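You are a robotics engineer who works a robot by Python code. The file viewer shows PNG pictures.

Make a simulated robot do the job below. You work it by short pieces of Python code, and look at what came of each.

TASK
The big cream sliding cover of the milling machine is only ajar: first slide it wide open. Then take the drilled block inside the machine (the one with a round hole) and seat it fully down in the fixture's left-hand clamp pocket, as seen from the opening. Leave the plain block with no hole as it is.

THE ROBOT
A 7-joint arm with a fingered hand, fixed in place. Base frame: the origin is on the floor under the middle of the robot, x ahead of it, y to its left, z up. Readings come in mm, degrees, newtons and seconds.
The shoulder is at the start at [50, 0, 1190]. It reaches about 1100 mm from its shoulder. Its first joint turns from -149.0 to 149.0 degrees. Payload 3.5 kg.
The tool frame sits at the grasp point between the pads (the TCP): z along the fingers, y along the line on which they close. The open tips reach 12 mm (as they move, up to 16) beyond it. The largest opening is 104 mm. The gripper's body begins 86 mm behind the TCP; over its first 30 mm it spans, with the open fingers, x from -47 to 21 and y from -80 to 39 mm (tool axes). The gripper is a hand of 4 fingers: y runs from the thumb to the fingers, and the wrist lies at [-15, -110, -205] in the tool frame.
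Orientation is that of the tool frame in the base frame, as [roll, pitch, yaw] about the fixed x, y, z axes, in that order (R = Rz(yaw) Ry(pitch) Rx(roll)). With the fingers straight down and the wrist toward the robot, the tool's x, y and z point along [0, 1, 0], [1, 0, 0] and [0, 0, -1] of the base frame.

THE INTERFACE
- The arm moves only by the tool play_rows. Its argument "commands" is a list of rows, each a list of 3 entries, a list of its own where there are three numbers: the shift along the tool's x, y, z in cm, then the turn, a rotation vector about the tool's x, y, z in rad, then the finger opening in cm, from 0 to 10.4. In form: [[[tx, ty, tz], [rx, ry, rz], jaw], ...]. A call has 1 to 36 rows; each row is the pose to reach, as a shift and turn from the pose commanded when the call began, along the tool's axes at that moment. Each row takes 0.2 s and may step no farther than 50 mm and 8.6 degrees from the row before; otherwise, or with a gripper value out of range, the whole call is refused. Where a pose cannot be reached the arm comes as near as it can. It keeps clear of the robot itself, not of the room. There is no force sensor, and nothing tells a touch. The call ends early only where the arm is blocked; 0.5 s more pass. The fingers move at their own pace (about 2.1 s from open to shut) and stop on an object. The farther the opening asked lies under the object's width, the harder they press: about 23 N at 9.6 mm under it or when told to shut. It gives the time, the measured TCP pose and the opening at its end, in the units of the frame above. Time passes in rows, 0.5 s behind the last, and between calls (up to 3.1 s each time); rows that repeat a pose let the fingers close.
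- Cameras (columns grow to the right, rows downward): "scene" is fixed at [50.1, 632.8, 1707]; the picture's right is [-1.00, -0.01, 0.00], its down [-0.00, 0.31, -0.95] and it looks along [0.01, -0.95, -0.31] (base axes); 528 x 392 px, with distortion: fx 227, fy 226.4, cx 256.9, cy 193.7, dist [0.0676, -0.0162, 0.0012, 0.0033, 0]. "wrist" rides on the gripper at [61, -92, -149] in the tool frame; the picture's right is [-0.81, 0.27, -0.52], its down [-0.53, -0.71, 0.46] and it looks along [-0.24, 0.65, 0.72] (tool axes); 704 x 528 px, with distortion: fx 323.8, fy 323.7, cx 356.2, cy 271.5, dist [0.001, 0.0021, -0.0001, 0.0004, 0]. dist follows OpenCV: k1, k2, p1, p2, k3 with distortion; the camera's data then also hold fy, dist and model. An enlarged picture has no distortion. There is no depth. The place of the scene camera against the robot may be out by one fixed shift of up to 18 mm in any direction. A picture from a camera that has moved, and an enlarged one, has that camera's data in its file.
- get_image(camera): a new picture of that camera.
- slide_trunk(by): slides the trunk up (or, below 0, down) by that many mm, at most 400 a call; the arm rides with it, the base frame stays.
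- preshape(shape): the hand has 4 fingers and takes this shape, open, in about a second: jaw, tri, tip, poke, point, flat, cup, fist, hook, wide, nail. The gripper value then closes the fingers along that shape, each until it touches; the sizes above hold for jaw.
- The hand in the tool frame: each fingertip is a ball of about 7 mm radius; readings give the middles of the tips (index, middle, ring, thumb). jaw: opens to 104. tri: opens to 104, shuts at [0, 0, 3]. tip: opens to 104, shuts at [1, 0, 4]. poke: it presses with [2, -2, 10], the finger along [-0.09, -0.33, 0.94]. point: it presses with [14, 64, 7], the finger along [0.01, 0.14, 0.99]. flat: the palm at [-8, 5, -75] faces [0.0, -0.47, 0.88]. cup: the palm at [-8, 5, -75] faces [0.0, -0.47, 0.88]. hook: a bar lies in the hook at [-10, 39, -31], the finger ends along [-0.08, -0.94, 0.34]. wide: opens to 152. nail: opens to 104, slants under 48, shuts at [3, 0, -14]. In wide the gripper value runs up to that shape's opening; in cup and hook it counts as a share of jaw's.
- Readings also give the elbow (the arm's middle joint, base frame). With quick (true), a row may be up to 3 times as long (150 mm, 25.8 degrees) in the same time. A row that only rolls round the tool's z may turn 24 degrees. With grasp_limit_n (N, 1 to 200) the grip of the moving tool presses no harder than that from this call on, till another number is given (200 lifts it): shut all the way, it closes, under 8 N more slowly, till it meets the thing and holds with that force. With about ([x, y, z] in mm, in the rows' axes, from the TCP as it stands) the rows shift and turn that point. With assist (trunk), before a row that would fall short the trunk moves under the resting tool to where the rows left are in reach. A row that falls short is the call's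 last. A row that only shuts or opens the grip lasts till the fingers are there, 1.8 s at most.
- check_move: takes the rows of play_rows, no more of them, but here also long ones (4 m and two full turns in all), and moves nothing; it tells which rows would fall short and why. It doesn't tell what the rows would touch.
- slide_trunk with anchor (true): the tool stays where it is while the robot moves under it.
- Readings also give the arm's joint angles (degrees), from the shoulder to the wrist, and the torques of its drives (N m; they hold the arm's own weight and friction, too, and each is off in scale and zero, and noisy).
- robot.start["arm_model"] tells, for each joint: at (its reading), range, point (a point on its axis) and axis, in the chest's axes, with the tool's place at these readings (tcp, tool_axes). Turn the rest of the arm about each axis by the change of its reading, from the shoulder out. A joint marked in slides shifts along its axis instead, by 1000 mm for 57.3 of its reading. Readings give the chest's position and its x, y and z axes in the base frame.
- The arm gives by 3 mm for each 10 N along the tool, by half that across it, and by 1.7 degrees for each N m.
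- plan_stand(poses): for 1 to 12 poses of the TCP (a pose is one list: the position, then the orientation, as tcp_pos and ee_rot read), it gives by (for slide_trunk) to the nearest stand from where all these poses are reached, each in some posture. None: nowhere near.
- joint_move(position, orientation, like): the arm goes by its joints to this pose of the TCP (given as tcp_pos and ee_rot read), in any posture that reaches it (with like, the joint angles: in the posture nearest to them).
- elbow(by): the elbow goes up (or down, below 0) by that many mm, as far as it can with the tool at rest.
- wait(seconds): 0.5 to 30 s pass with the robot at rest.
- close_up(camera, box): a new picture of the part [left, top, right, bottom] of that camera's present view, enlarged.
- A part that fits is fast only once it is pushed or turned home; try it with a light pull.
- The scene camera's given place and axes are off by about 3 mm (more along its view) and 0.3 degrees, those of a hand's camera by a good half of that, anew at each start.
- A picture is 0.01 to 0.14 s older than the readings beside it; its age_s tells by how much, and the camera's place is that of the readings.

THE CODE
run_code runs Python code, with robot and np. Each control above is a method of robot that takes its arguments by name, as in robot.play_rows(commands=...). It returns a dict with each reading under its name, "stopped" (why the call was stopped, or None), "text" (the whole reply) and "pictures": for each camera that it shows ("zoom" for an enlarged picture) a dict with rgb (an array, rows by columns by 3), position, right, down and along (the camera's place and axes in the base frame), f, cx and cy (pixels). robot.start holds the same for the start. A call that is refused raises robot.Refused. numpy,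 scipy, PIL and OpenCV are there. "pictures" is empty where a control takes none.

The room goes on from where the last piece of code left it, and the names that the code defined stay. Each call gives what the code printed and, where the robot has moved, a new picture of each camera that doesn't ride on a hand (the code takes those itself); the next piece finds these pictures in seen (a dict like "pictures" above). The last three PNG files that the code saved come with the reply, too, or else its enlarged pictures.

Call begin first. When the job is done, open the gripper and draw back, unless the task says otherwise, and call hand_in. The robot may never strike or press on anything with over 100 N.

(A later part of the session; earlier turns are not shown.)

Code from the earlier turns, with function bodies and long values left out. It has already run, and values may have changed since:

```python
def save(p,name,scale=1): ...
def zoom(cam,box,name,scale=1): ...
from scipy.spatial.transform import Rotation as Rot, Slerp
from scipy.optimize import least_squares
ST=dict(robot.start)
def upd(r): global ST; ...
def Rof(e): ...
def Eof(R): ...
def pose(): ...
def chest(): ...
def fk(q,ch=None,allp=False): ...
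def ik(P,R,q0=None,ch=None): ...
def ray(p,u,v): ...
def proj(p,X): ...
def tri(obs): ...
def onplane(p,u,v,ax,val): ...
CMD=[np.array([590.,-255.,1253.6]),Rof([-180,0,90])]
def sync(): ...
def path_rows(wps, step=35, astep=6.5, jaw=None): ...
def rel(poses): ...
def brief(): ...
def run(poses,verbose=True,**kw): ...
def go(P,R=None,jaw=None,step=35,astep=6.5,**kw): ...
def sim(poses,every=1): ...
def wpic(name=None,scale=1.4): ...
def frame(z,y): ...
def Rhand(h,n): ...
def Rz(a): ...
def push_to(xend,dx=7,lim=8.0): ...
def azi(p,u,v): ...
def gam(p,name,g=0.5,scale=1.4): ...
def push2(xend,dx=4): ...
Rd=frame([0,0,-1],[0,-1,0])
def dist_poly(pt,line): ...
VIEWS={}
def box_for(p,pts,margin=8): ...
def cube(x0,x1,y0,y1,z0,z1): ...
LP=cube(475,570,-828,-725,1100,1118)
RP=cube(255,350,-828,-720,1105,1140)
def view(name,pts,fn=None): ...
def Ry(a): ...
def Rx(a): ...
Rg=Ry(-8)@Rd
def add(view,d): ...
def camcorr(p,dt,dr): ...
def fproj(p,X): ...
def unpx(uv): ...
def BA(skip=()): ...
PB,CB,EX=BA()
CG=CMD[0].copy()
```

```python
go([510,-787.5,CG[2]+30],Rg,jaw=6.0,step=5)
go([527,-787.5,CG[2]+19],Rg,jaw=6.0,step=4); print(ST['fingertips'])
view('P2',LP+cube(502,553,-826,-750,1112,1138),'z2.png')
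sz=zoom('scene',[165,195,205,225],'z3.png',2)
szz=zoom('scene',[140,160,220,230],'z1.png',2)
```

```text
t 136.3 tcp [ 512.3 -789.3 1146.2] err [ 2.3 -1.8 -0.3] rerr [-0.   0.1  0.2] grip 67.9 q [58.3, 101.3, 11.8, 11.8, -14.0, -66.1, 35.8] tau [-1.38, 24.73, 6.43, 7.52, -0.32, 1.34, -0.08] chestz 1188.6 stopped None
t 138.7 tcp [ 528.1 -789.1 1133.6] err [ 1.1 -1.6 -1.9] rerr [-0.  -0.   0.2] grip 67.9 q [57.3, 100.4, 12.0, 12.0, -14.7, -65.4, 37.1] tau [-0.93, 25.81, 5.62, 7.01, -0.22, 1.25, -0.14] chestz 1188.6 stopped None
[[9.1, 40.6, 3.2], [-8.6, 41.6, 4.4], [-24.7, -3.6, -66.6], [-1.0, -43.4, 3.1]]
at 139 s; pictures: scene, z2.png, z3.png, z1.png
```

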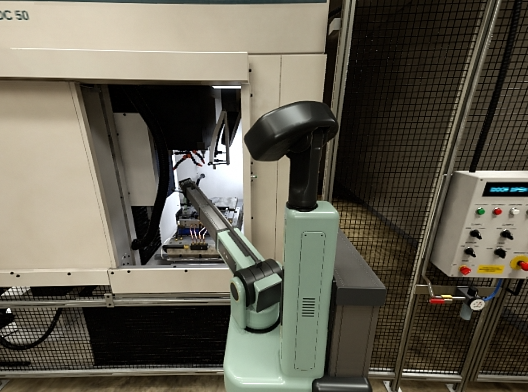

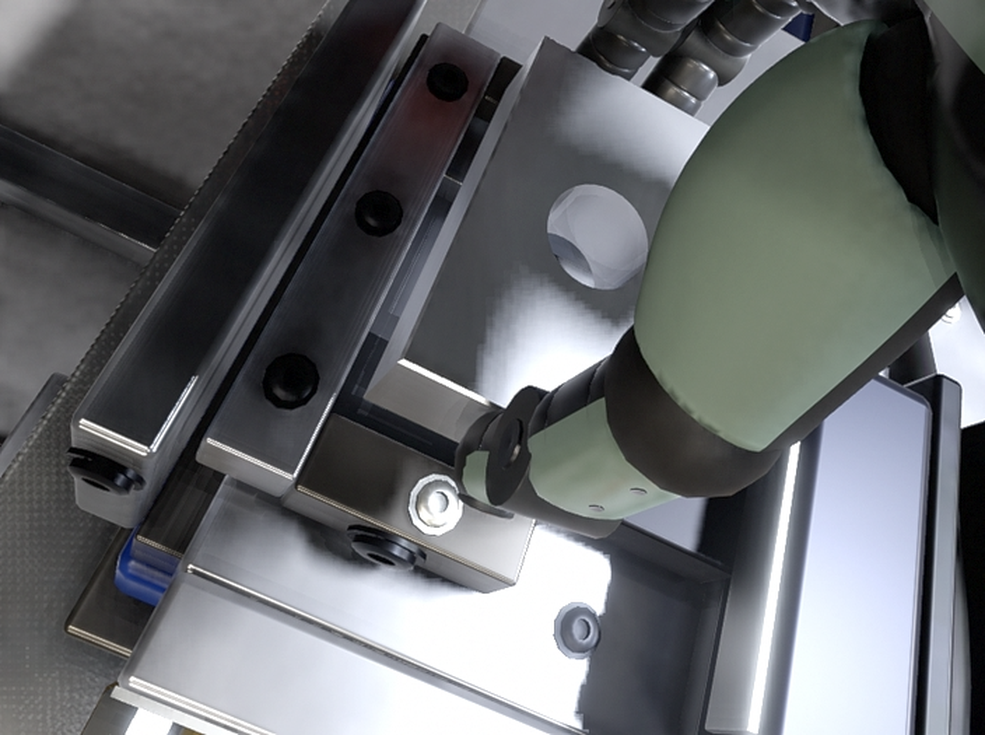

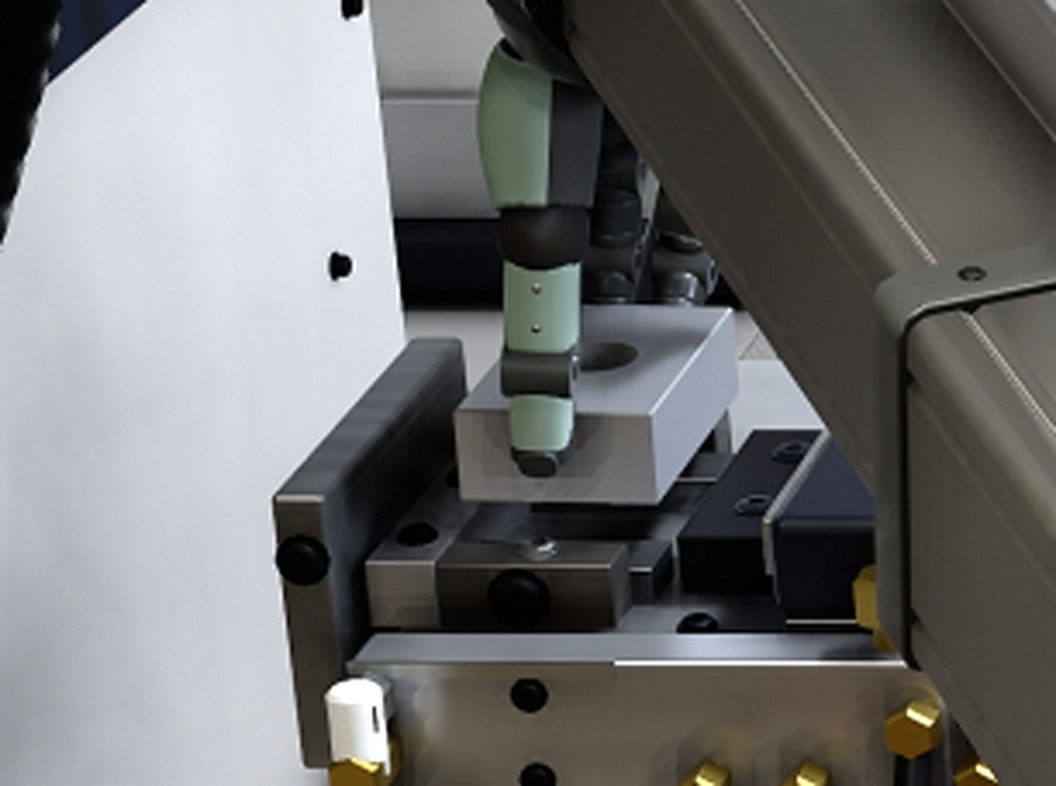

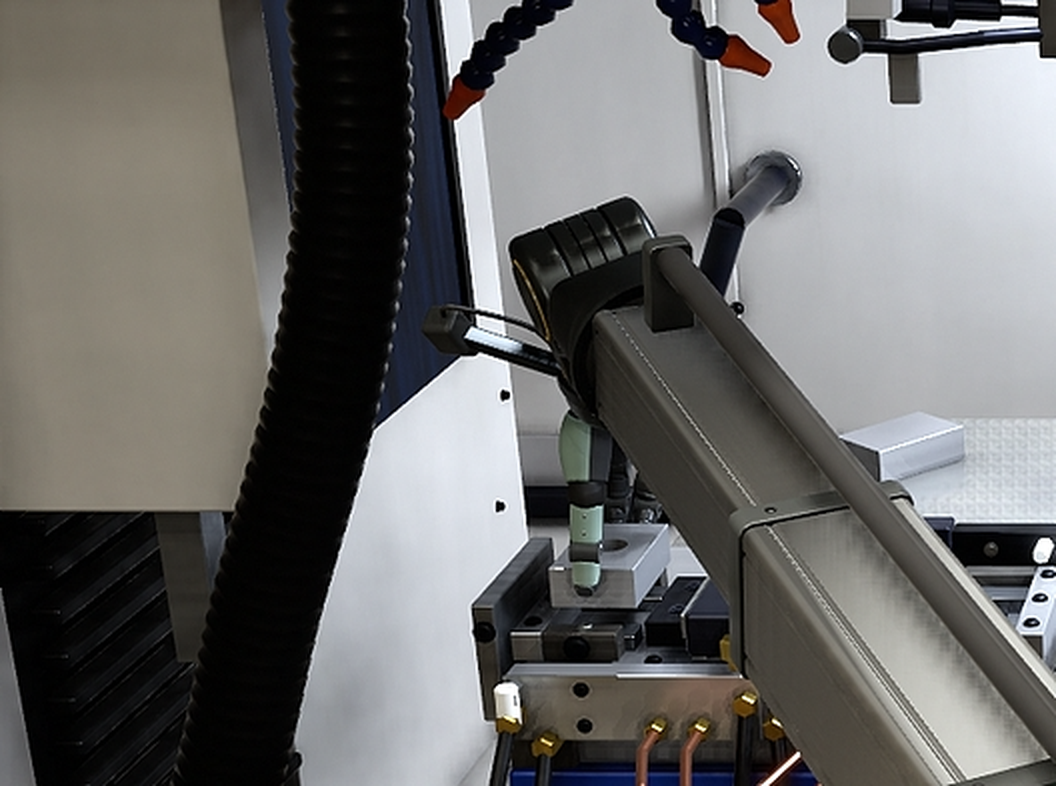

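```python
def pnp(p,obs,un,sig=(2.0,0.25)):
    def f(x):
        c=camcorr(p,x[:3],np.radians(x[3:]))
        return np.r_[np.concatenate([fproj(c,PB[n])[0]-un(uv) for n,uv in obs.items()]),x[:3]/sig[0],x[3:]/sig[1]]
    s=least_squares(f,np.zeros(6)); print('pnp',np.round(s.x,2),'res',np.abs(s.fun[:-6]).max())
    return camcorr(p,s.x[:3],np.radians(s.x[3:]))
un2=lambda uv:(np.array(uv,float)+.5)/2-.5
DIM=np.array([49.6,75,24.8])
BC=dict(BL=(1,-1,1),FL=(1,1,1),FR=(-1,1,1),BR=(-1,-1,1),FLbot=(1,1,-1),FRbot=(-1,1,-1),BRbot=(-1,-1,-1),BLbot=(1,-1,-1))
def fitblock(sets,x0):
    def corners(x): 
        R=Rot.from_rotvec(np.radians(x[3:6])).as_matrix(); return {n:x[:3]+R@(np.array(c)*(DIM+x[6:9])/2) for n,c in BC.items()}
    def f(x):
        C=corners(x)
        return np.r_[np.concatenate([fproj(c,C[n])[0]-un(uv) for c,obs,un in sets for n,uv in obs.items()]),x[6:9]/0.5,x[3:6]/3]
    s=least_squares(f,np.r_[x0,np.zeros(6)]); print('block',np.round(s.x,2),'res',np.abs(s.fun[:-6]).max())
    C=corners(s.x)
    for n in C: print(n,C[n])
    return s.x
cw=pnp(VIEWS['P2']['z'],dict(lf_FL=(298,485),lf_FR=(515,583),lf_BL=(332,412),lj_FL=(207,434),lb_FL=(484,95),lb_BL=(503,54),lj_BL=(439,21),lrp_FL=(442,174)),unpx)
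cs=pnp(sz,dict(lf_FL=(436,565),lf_FR=(614,565),lj_FL=(366,561),lc_FL=(679,538),lc_BL=(754,430)),un2,sig=(12,0.3))
xb=fitblock([(cw,dict(BL=(546,35),FL=(400,360),FLbot=(364,397)),unpx),(cs,dict(FL=(454,410),FR=(653,415),FLbot=(460,499),FRbot=(657,504),BR=(731,307),BRbot=(737,392)),un2)],[528,-788,1122])
print('pocket centre',(556.6+500.55)/2,(-747.2-827.9)/2)
```

```text
pnp [ 1.4  1.   0.1 -0.  -0.   0.3] res 2.3762436611945645
pnp [ 6.6  1.1 -3.   0.1  0.1 -0. ] res 1.2601561237894998
block [ 528.6 -786.1 1125.3    0.    -1.6    0.2   -0.5   -0.3   -0.4] res 1.2578812633272491
BL [ 552.9 -823.3 1138.1]
FL [ 552.7 -748.6 1138.2]
FR [ 503.5 -748.8 1136.8]
BR [ 503.8 -823.5 1136.7]
FLbot [ 553.4 -748.6 1113.8]
FRbot [ 504.2 -748.8 1112.4]
BRbot [ 504.5 -823.5 1112.4]
BLbot [ 553.6 -823.3 1113.7]
pocket centre 528.575 -787.55
at 139 s; pictures: none, as the robot has not moved
```

```python
Rq=Ry(-7)@Rd
go([527.2,-788.8,1128],Rq,jaw=6.0,step=2); print(ST['fingertips'])
view('P3',LP+cube(502,553,-826,-750,1105,1130),'z2.png')
sz=zoom('scene',[165,195,205,225],'z3.png',2)
```

```text
t 139.9 tcp [ 529.1 -788.5 1127. ] err [ 1.9  0.3 -1. ] rerr [ 0.1 -0.2  0.1] grip 67.9 q [57.1, 99.8, 12.0, 12.0, -15.4, -65.5, 37.1] tau [-0.69, 24.75, 5.44, 6.72, -0.37, 1.29, -0.06] chestz 1188.6 stopped None
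[[9.1, 40.6, 3.2], [-8.6, 41.6, 4.4], [-24.7, -3.6, -66.6], [-1.0, -43.4, 3.1]]
at 140 s; pictures: scene, z2.png, z3.png
```

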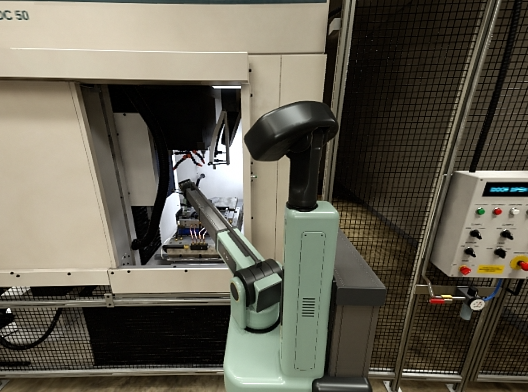

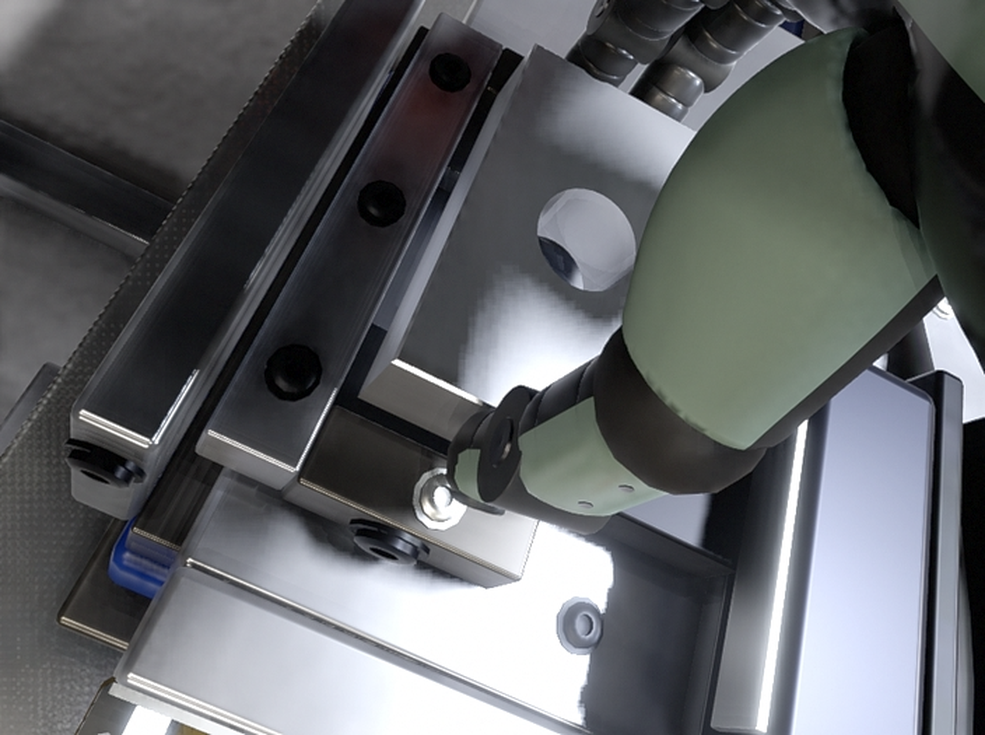

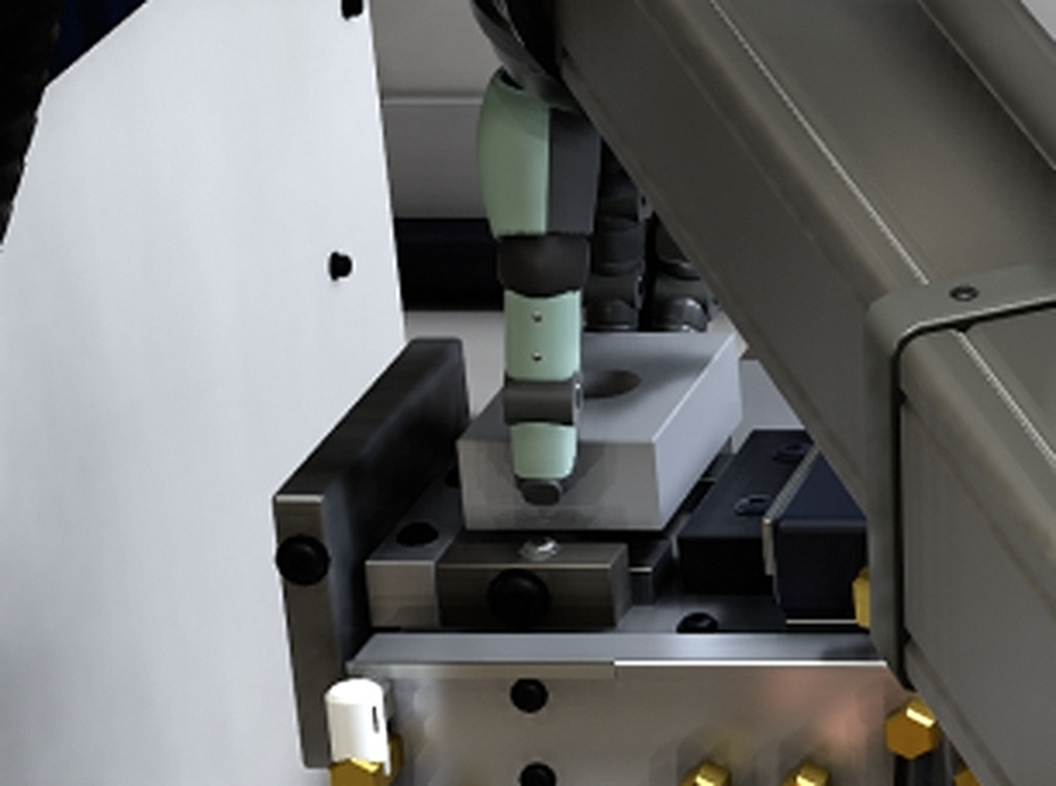

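```python
cw=pnp(VIEWS['P3']['z'],dict(lf_FL=(301,478),lf_FR=(521,578),lf_BL=(335,404),lj_FL=(208,428),lb_FL=(487,87),lb_BL=(505,47),lj_BL=(442,13),lrp_FL=(446,166)),unpx)
xb=fitblock([(cw,dict(BL=(536,43),FL=(394,360),FLbot=(359,397)),unpx),(cs,dict(FL=(459,440),FR=(655,442),FLbot=(465,528),FRbot=(661,530),BR=(735,334),BRbot=(742,419)),un2)],[528,-788,1118])
```

```text
pnp [ 1.4  1.2 -0.3 -0.  -0.1  0.2] res 1.179099121054037
block [ 528.8 -787.  1117.     0.4   -0.5    0.2   -0.2   -0.1   -0.5] res 0.7371136878199422
BL [ 553.5 -824.5 1129.1]
FL [ 553.2 -749.6 1129.6]
FR [ 503.8 -749.7 1129.1]
BR [ 504.1 -824.7 1128.6]
FLbot [ 553.4 -749.4 1105.3]
FRbot [ 504.1 -749.6 1104.8]
BRbot [ 504.3 -824.5 1104.3]
BLbot [ 553.7 -824.3 1104.8]
at 140 s; pictures: none, as the robot has not moved
```

```python
go([527.2,-789.0,1121],Rq,jaw=6.0,step=1.5)
go([527.2,-789.0,1117.5],Rq,jaw=6.0,step=1.2)
go([527.2,-789.0,1115.5],Rq,jaw=6.0,step=1.0); print(ST['fingertips'])
view('P4',LP+cube(502,553,-826,-750,1105,1120),'z2.png')
sz=zoom('scene',[165,195,205,225],'z3.png',2)
```

```text
t 141.2 tcp [ 527.8 -789.4 1120. ] err [ 0.6 -0.4 -1. ] rerr [ 0.1 -0.2  0.1] grip 67.9 q [57.2, 99.4, 12.0, 12.0, -15.4, -65.0, 37.2] tau [-0.68, 25.13, 5.23, 6.12, -0.29, 1.36, -0.12] chestz 1188.6 stopped None
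t 142.1 tcp [ 528.3 -789.2 1117.3] err [ 1.1 -0.2 -0.2] rerr [ 0.1 -0.2  0.1] grip 67.9 q [57.2, 99.2, 12.0, 12.0, -15.5, -64.8, 37.3] tau [-0.55, 25.26, 5.12, 6.15, -0.31, 1.29, -0.11] chestz 1188.6 stopped None
t 142.7 tcp [ 528.4 -789.2 1116.9] err [ 1.2 -0.2  1.4] rerr [ 0.  -0.2  0.1] grip 67.3 q [57.1, 99.1, 12.0, 12.0, -15.5, -64.7, 37.3] tau [-0.75, 21.99, 3.06, 4.95, -0.06, 0.88, -0.21] chestz 1188.7 stopped None
[[9.1, 40.6, 3.2], [-8.6, 41.6, 4.4], [-24.7, -3.6, -66.6], [-1.0, -43.4, 3.1]]
at 143 s; pictures: scene, z2.png, z3.png
```

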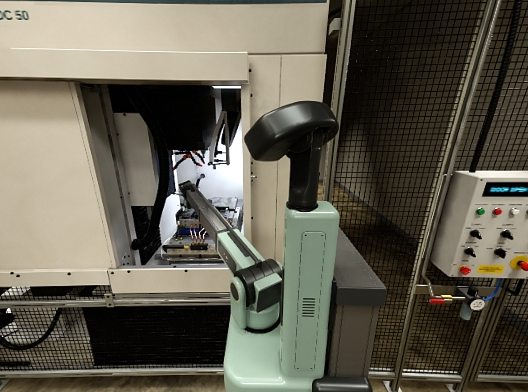

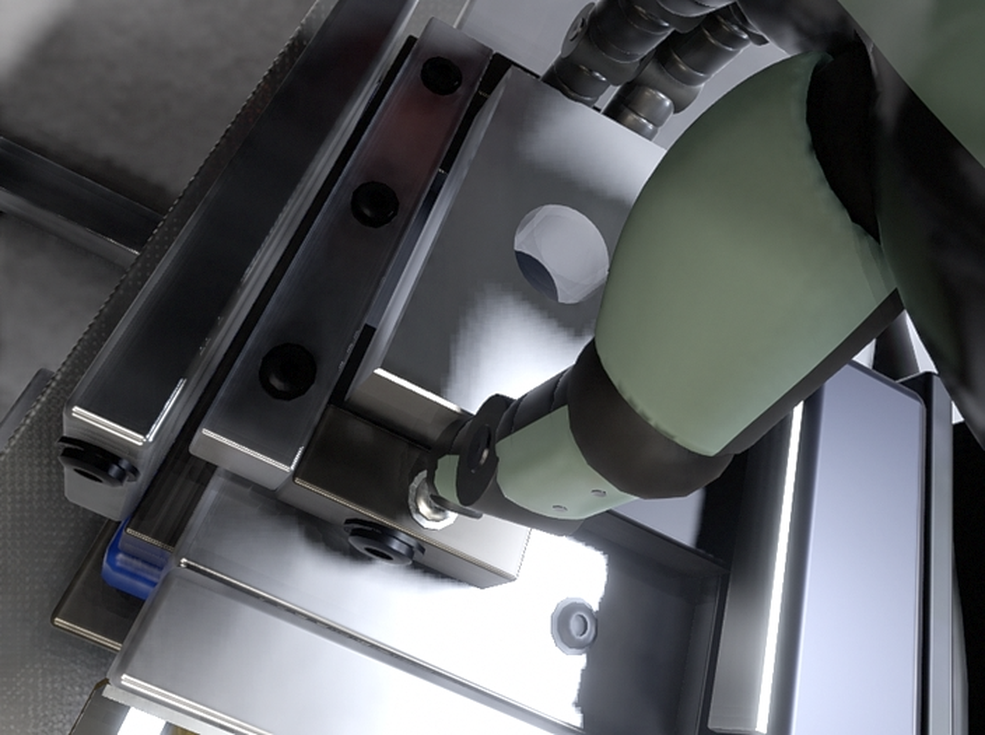

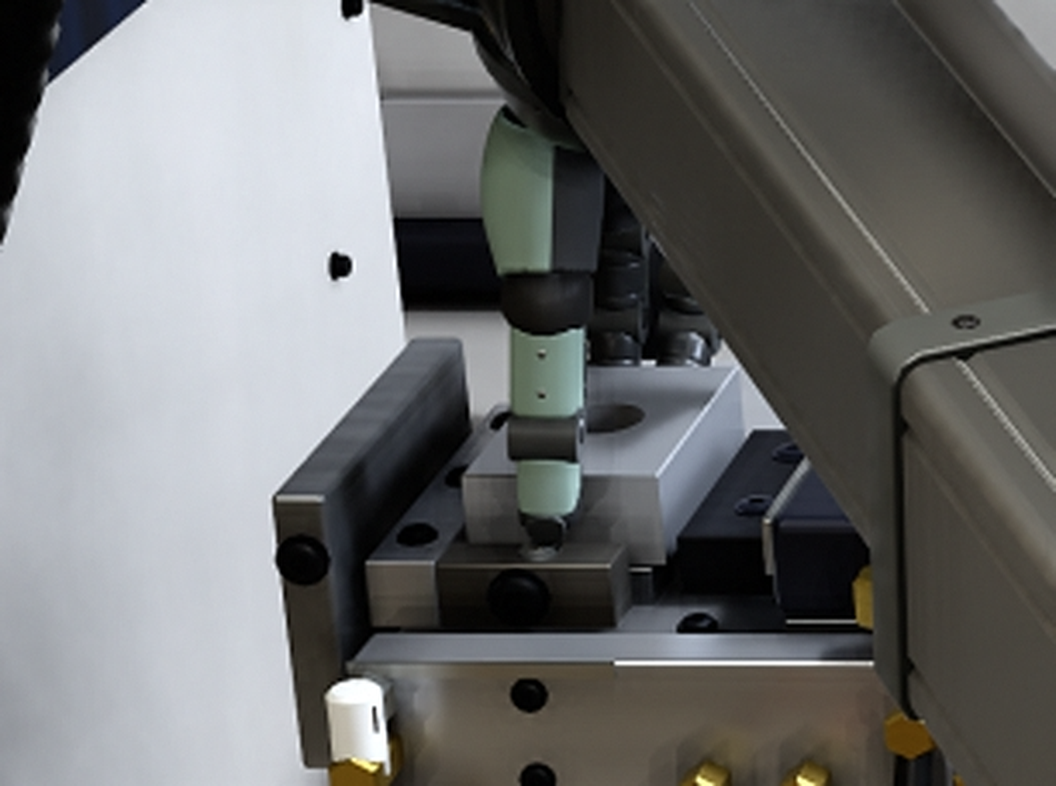

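```python
go([527.2,-789.0,1116.3],Rq,jaw=6.0,step=1.0)
go(CMD[0],Rq,jaw=7.6); go(CMD[0],Rq,jaw=9.0); upd(robot.wait(seconds=0.6)); print(ST['fingertips'])
go([525,-789,1140],Ry(-8)@Rd,jaw=9.0,step=4)
go([500,-785,1175],Rg,jaw=9.0,step=10)
view('F1',LP+cube(502,553,-826,-750,1105,1120),'z2.png')
sz=zoom('scene',[165,195,205,225],'z3.png',2)
```

```text
t 143.4 tcp [ 528.5 -788.9 1117.1] err [1.3 0.1 0.8] rerr [ 0.  -0.2  0.2] grip 68.0 q [57.1, 99.1, 12.0, 12.0, -15.5, -64.7, 37.3] tau [-1.4, 22.78, 3.92, 5.32, -0.23, 0.79, -0.1] chestz 1188.6 stopped None
t 144.6 tcp [ 528.3 -788.5 1115.8] err [ 1.1  0.5 -0.5] rerr [ 0.1 -0.2  0.1] grip 76.0 q [57.1, 99.1, 12.0, 12.0, -15.5, -64.7, 37.3] tau [-1.26, 22.91, 4.73, 5.83, -0.3, 0.97, -0.13] chestz 1188.7 stopped None
t 145.5 tcp [ 528.2 -790.9 1117.1] err [ 1.  -1.9  0.8] rerr [ 0.1 -0.2  0.1] grip 90.2 q [57.2, 99.1, 12.0, 12.0, -15.5, -64.8, 37.3] tau [-1.33, 23.63, 4.9, 6.25, -0.24, 0.92, -0.12] chestz 1188.7 stopped None
[[8.4, 51.7, 3.9], [-9.2, 52.7, 3.9], [-25.3, -7.3, -56.9], [1.2, -53.6, 2.8]]
t 147.9 tcp [ 527.3 -790.2 1140. ] err [ 2.3 -1.2  0. ] rerr [ 0.2 -0.2  0.1] grip 89.1 q [57.5, 100.7, 12.0, 12.0, -14.3, -65.7, 36.8] tau [-0.72, 22.93, 5.38, 6.36, -0.29, 0.99, -0.14] chestz 1188.7 stopped None
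t 149.4 tcp [ 501.8 -786.9 1175.4] err [ 1.8 -1.9  0.4] rerr [ 0.2 -0.2  0.1] grip 89.1 q [58.9, 103.3, 11.8, 11.8, -13.1, -68.0, 34.7] tau [-1.63, 23.23, 7.26, 8.31, -0.26, 0.96, -0.13] chestz 1188.7 stopped None
at 149 s; pictures: scene, z2.png, z3.png
```

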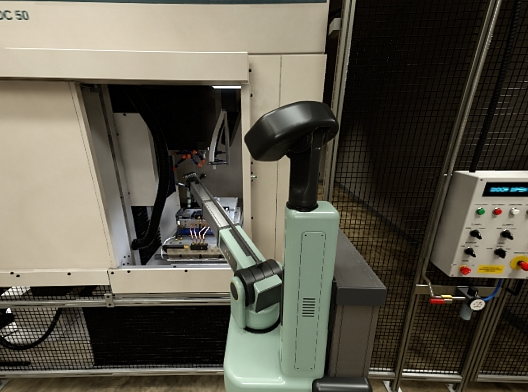

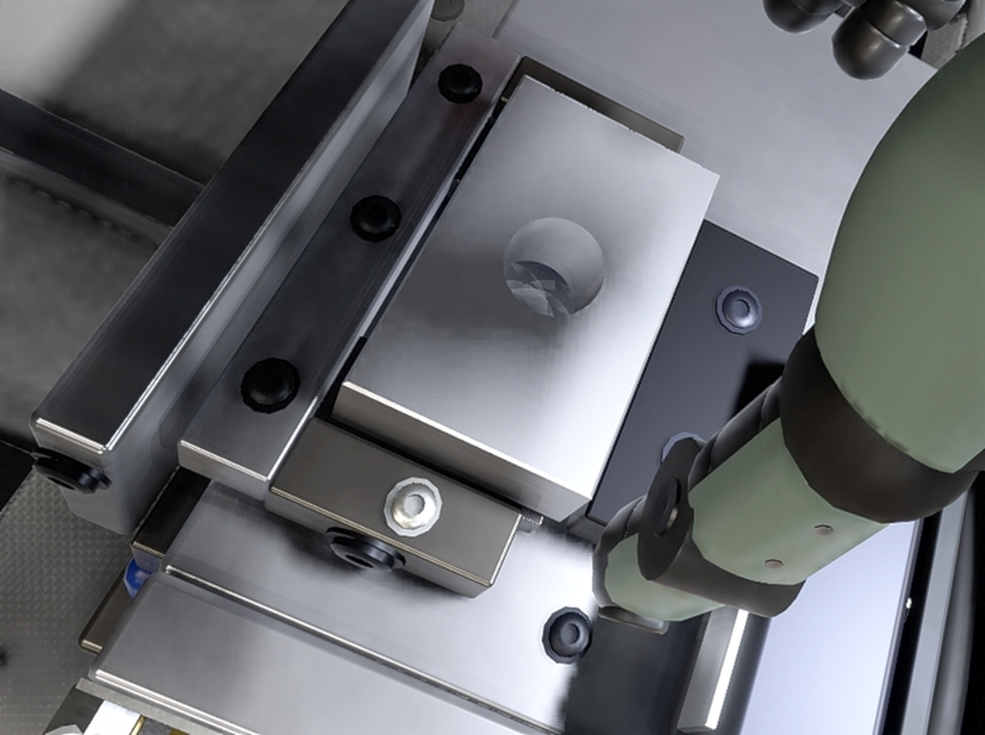

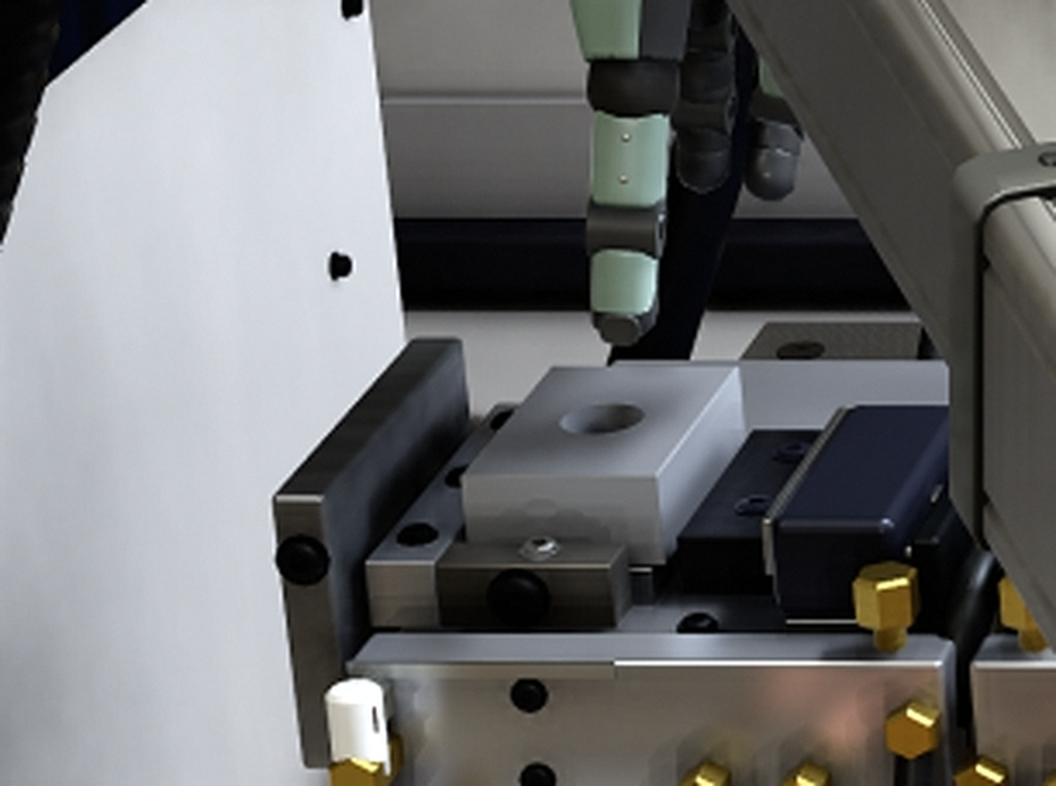

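```python
cw=pnp(VIEWS['F1']['z'],dict(lf_FL=(271,488),lf_FR=(490,587),lf_BL=(314,417),lf_BR=(521,513),lj_FL=(179,440),lb_BL=(524,56),lb_BR=(685,138),lj_BL=(459,22),lc_BL=(705,219)),unpx)
xb=fitblock([(cw,dict(BL=(526,75),FL=(344,382),FR=(592,497),BR=(720,175)),unpx),(cs,dict(FL=(462,475),FR=(657,476),BL=(552,367),FRbot=(664,564),BR=(737,367)),un2)],[528,-788,1107])
go([450,-740,1230],Rg,jaw=9.0,step=15)
go([420,-520,1300],Rd,jaw=10.4,step=25)
ps=path_rows([([450,-400,1300],Rd),([500,-330,1290],Rd)],step=25,jaw=10.4); sim(ps,4); run(ps)
zoom('scene',[160,185,250,252],'z2.png',2)
zoom('scene',[0,40,280,320],'z3.png',2)
```

```text
pnp [ 0.7 -0.1  0.4 -0.1 -0.1  0.3] res 1.7874995877485844
block [ 528.8 -787.9 1107.     0.6    0.    -0.1   -0.2   -0.    -0.3] res 1.182096565274719
BL [ 553.4 -825.6 1118.9]
FL [ 553.6 -750.6 1119.6]
FR [ 504.2 -750.5 1119.6]
BR [ 504.  -825.5 1118.9]
FLbot [ 553.6 -750.4 1095.1]
FRbot [ 504.2 -750.3 1095.1]
BRbot [ 504.  -825.2 1094.4]
BLbot [ 553.4 -825.3 1094.4]
t 151.0 tcp [ 450.5 -740.3 1229.1] err [ 0.5 -0.3 -0.9] rerr [ 0.1 -0.2  0.1] grip 89.0 q [60.4, 108.5, 10.4, 10.4, -11.8, -72.7, 32.0] tau [-0.71, 21.03, 10.26, 9.65, -0.22, 0.93, -0.19] chestz 1188.6 stopped None
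t 154.2 tcp [ 421.3 -521.2 1300.3] err [ 1.3 -1.2  0.3] rerr [ 0.2 -0.3 -0.2] grip 98.1 q [49.0, 120.2, 6.5, 6.5, -23.2, -90.5, 34.8] tau [-1.09, 14.98, 17.82, 14.67, -0.36, 1.04, -0.09] chestz 1188.7 stopped None
0 [ 426. -496. 1300.] [ 46.9 120.9   6.2   6.2 -24.3 -91.9  36. ] True wrist [ 411. -386. 1505.]
4 [ 450. -400. 1300.] [ 36.9 123.2   5.1   5.1 -29.  -97.7  42.5] True wrist [ 435. -290. 1505.]
8 [ 500. -330. 1290.] [  26.8  122.1    5.     5.   -33.2 -101.2   50.5] True wrist [ 485. -220. 1495.]
t 156.6 tcp [ 502.  -330.1 1288.9] err [ 2.  -0.1 -1.1] rerr [ 0.1 -0.2 -0.2] grip 98.1 q [26.7, 121.9, 5.1, 5.1, -33.2, -101.1, 50.9] tau [-0.53, 13.07, 19.11, 15.37, -0.48, 0.93, -0.17] chestz 1189.3 stopped None
at 157 s; pictures: scene, z2.png, z3.png
```

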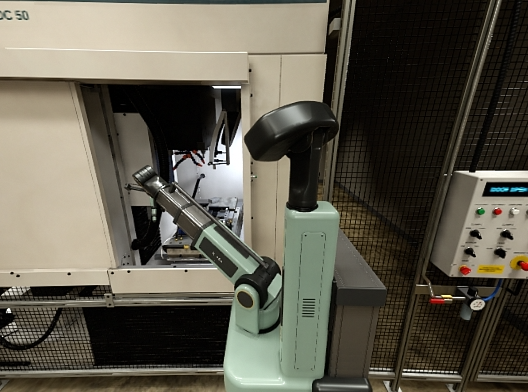

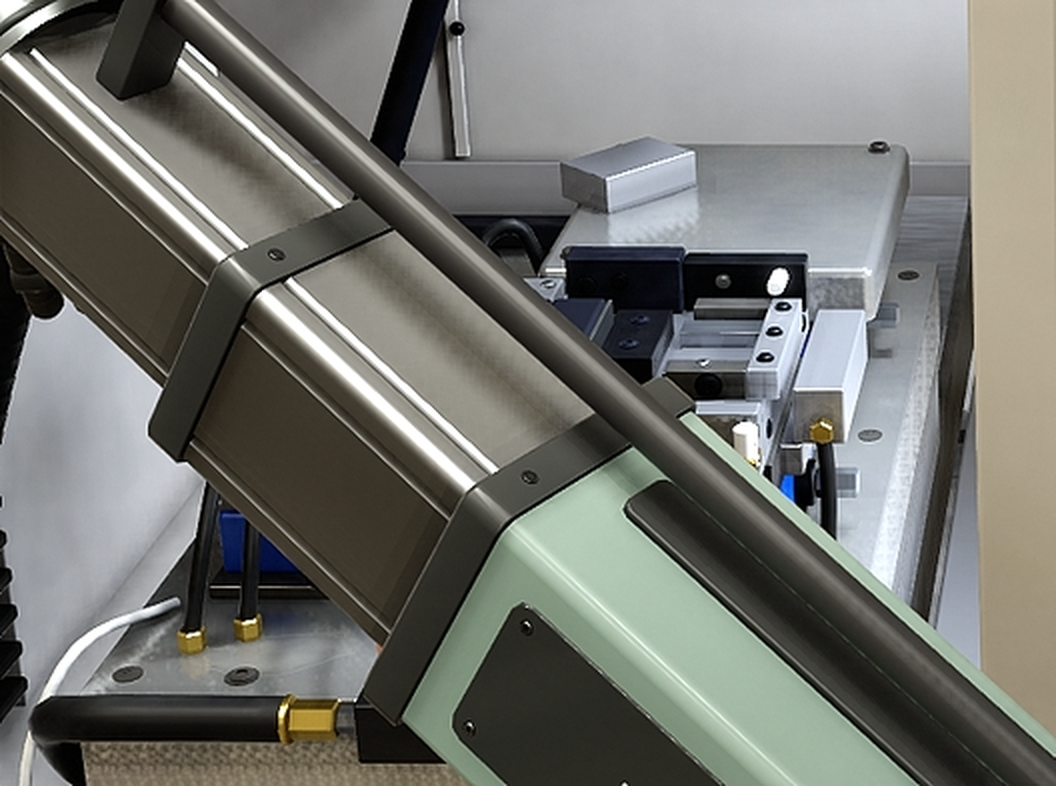

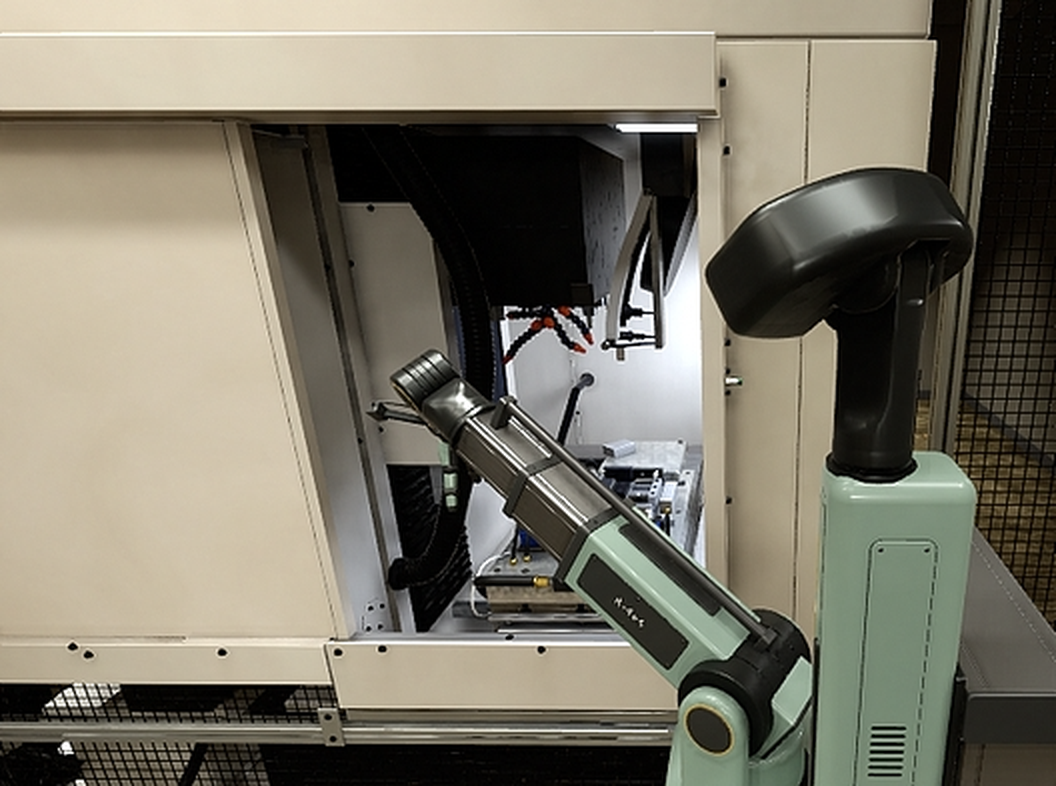

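```python
view('F2',LP+RP,'z1.png'); print(ST['grip_width'],ST['tcp_pos'])
```

```text
98.1 [502.0, -330.1, 1288.9]
at 159 s; pictures: z1.png
```

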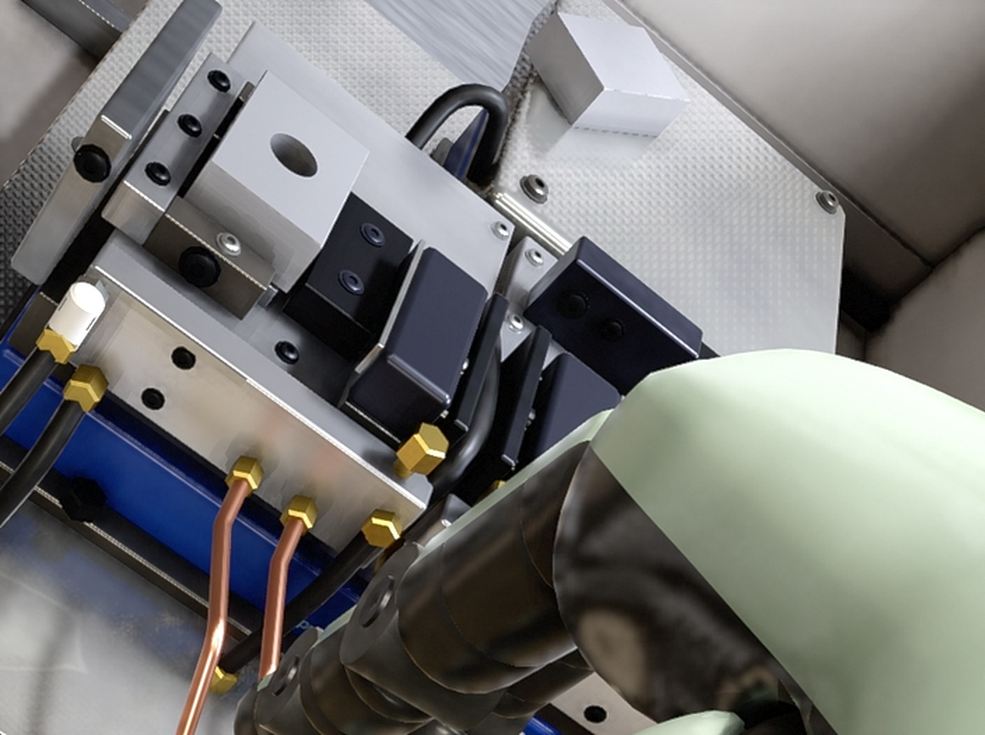

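Request:
hand_in()

```text
Handed in.
```

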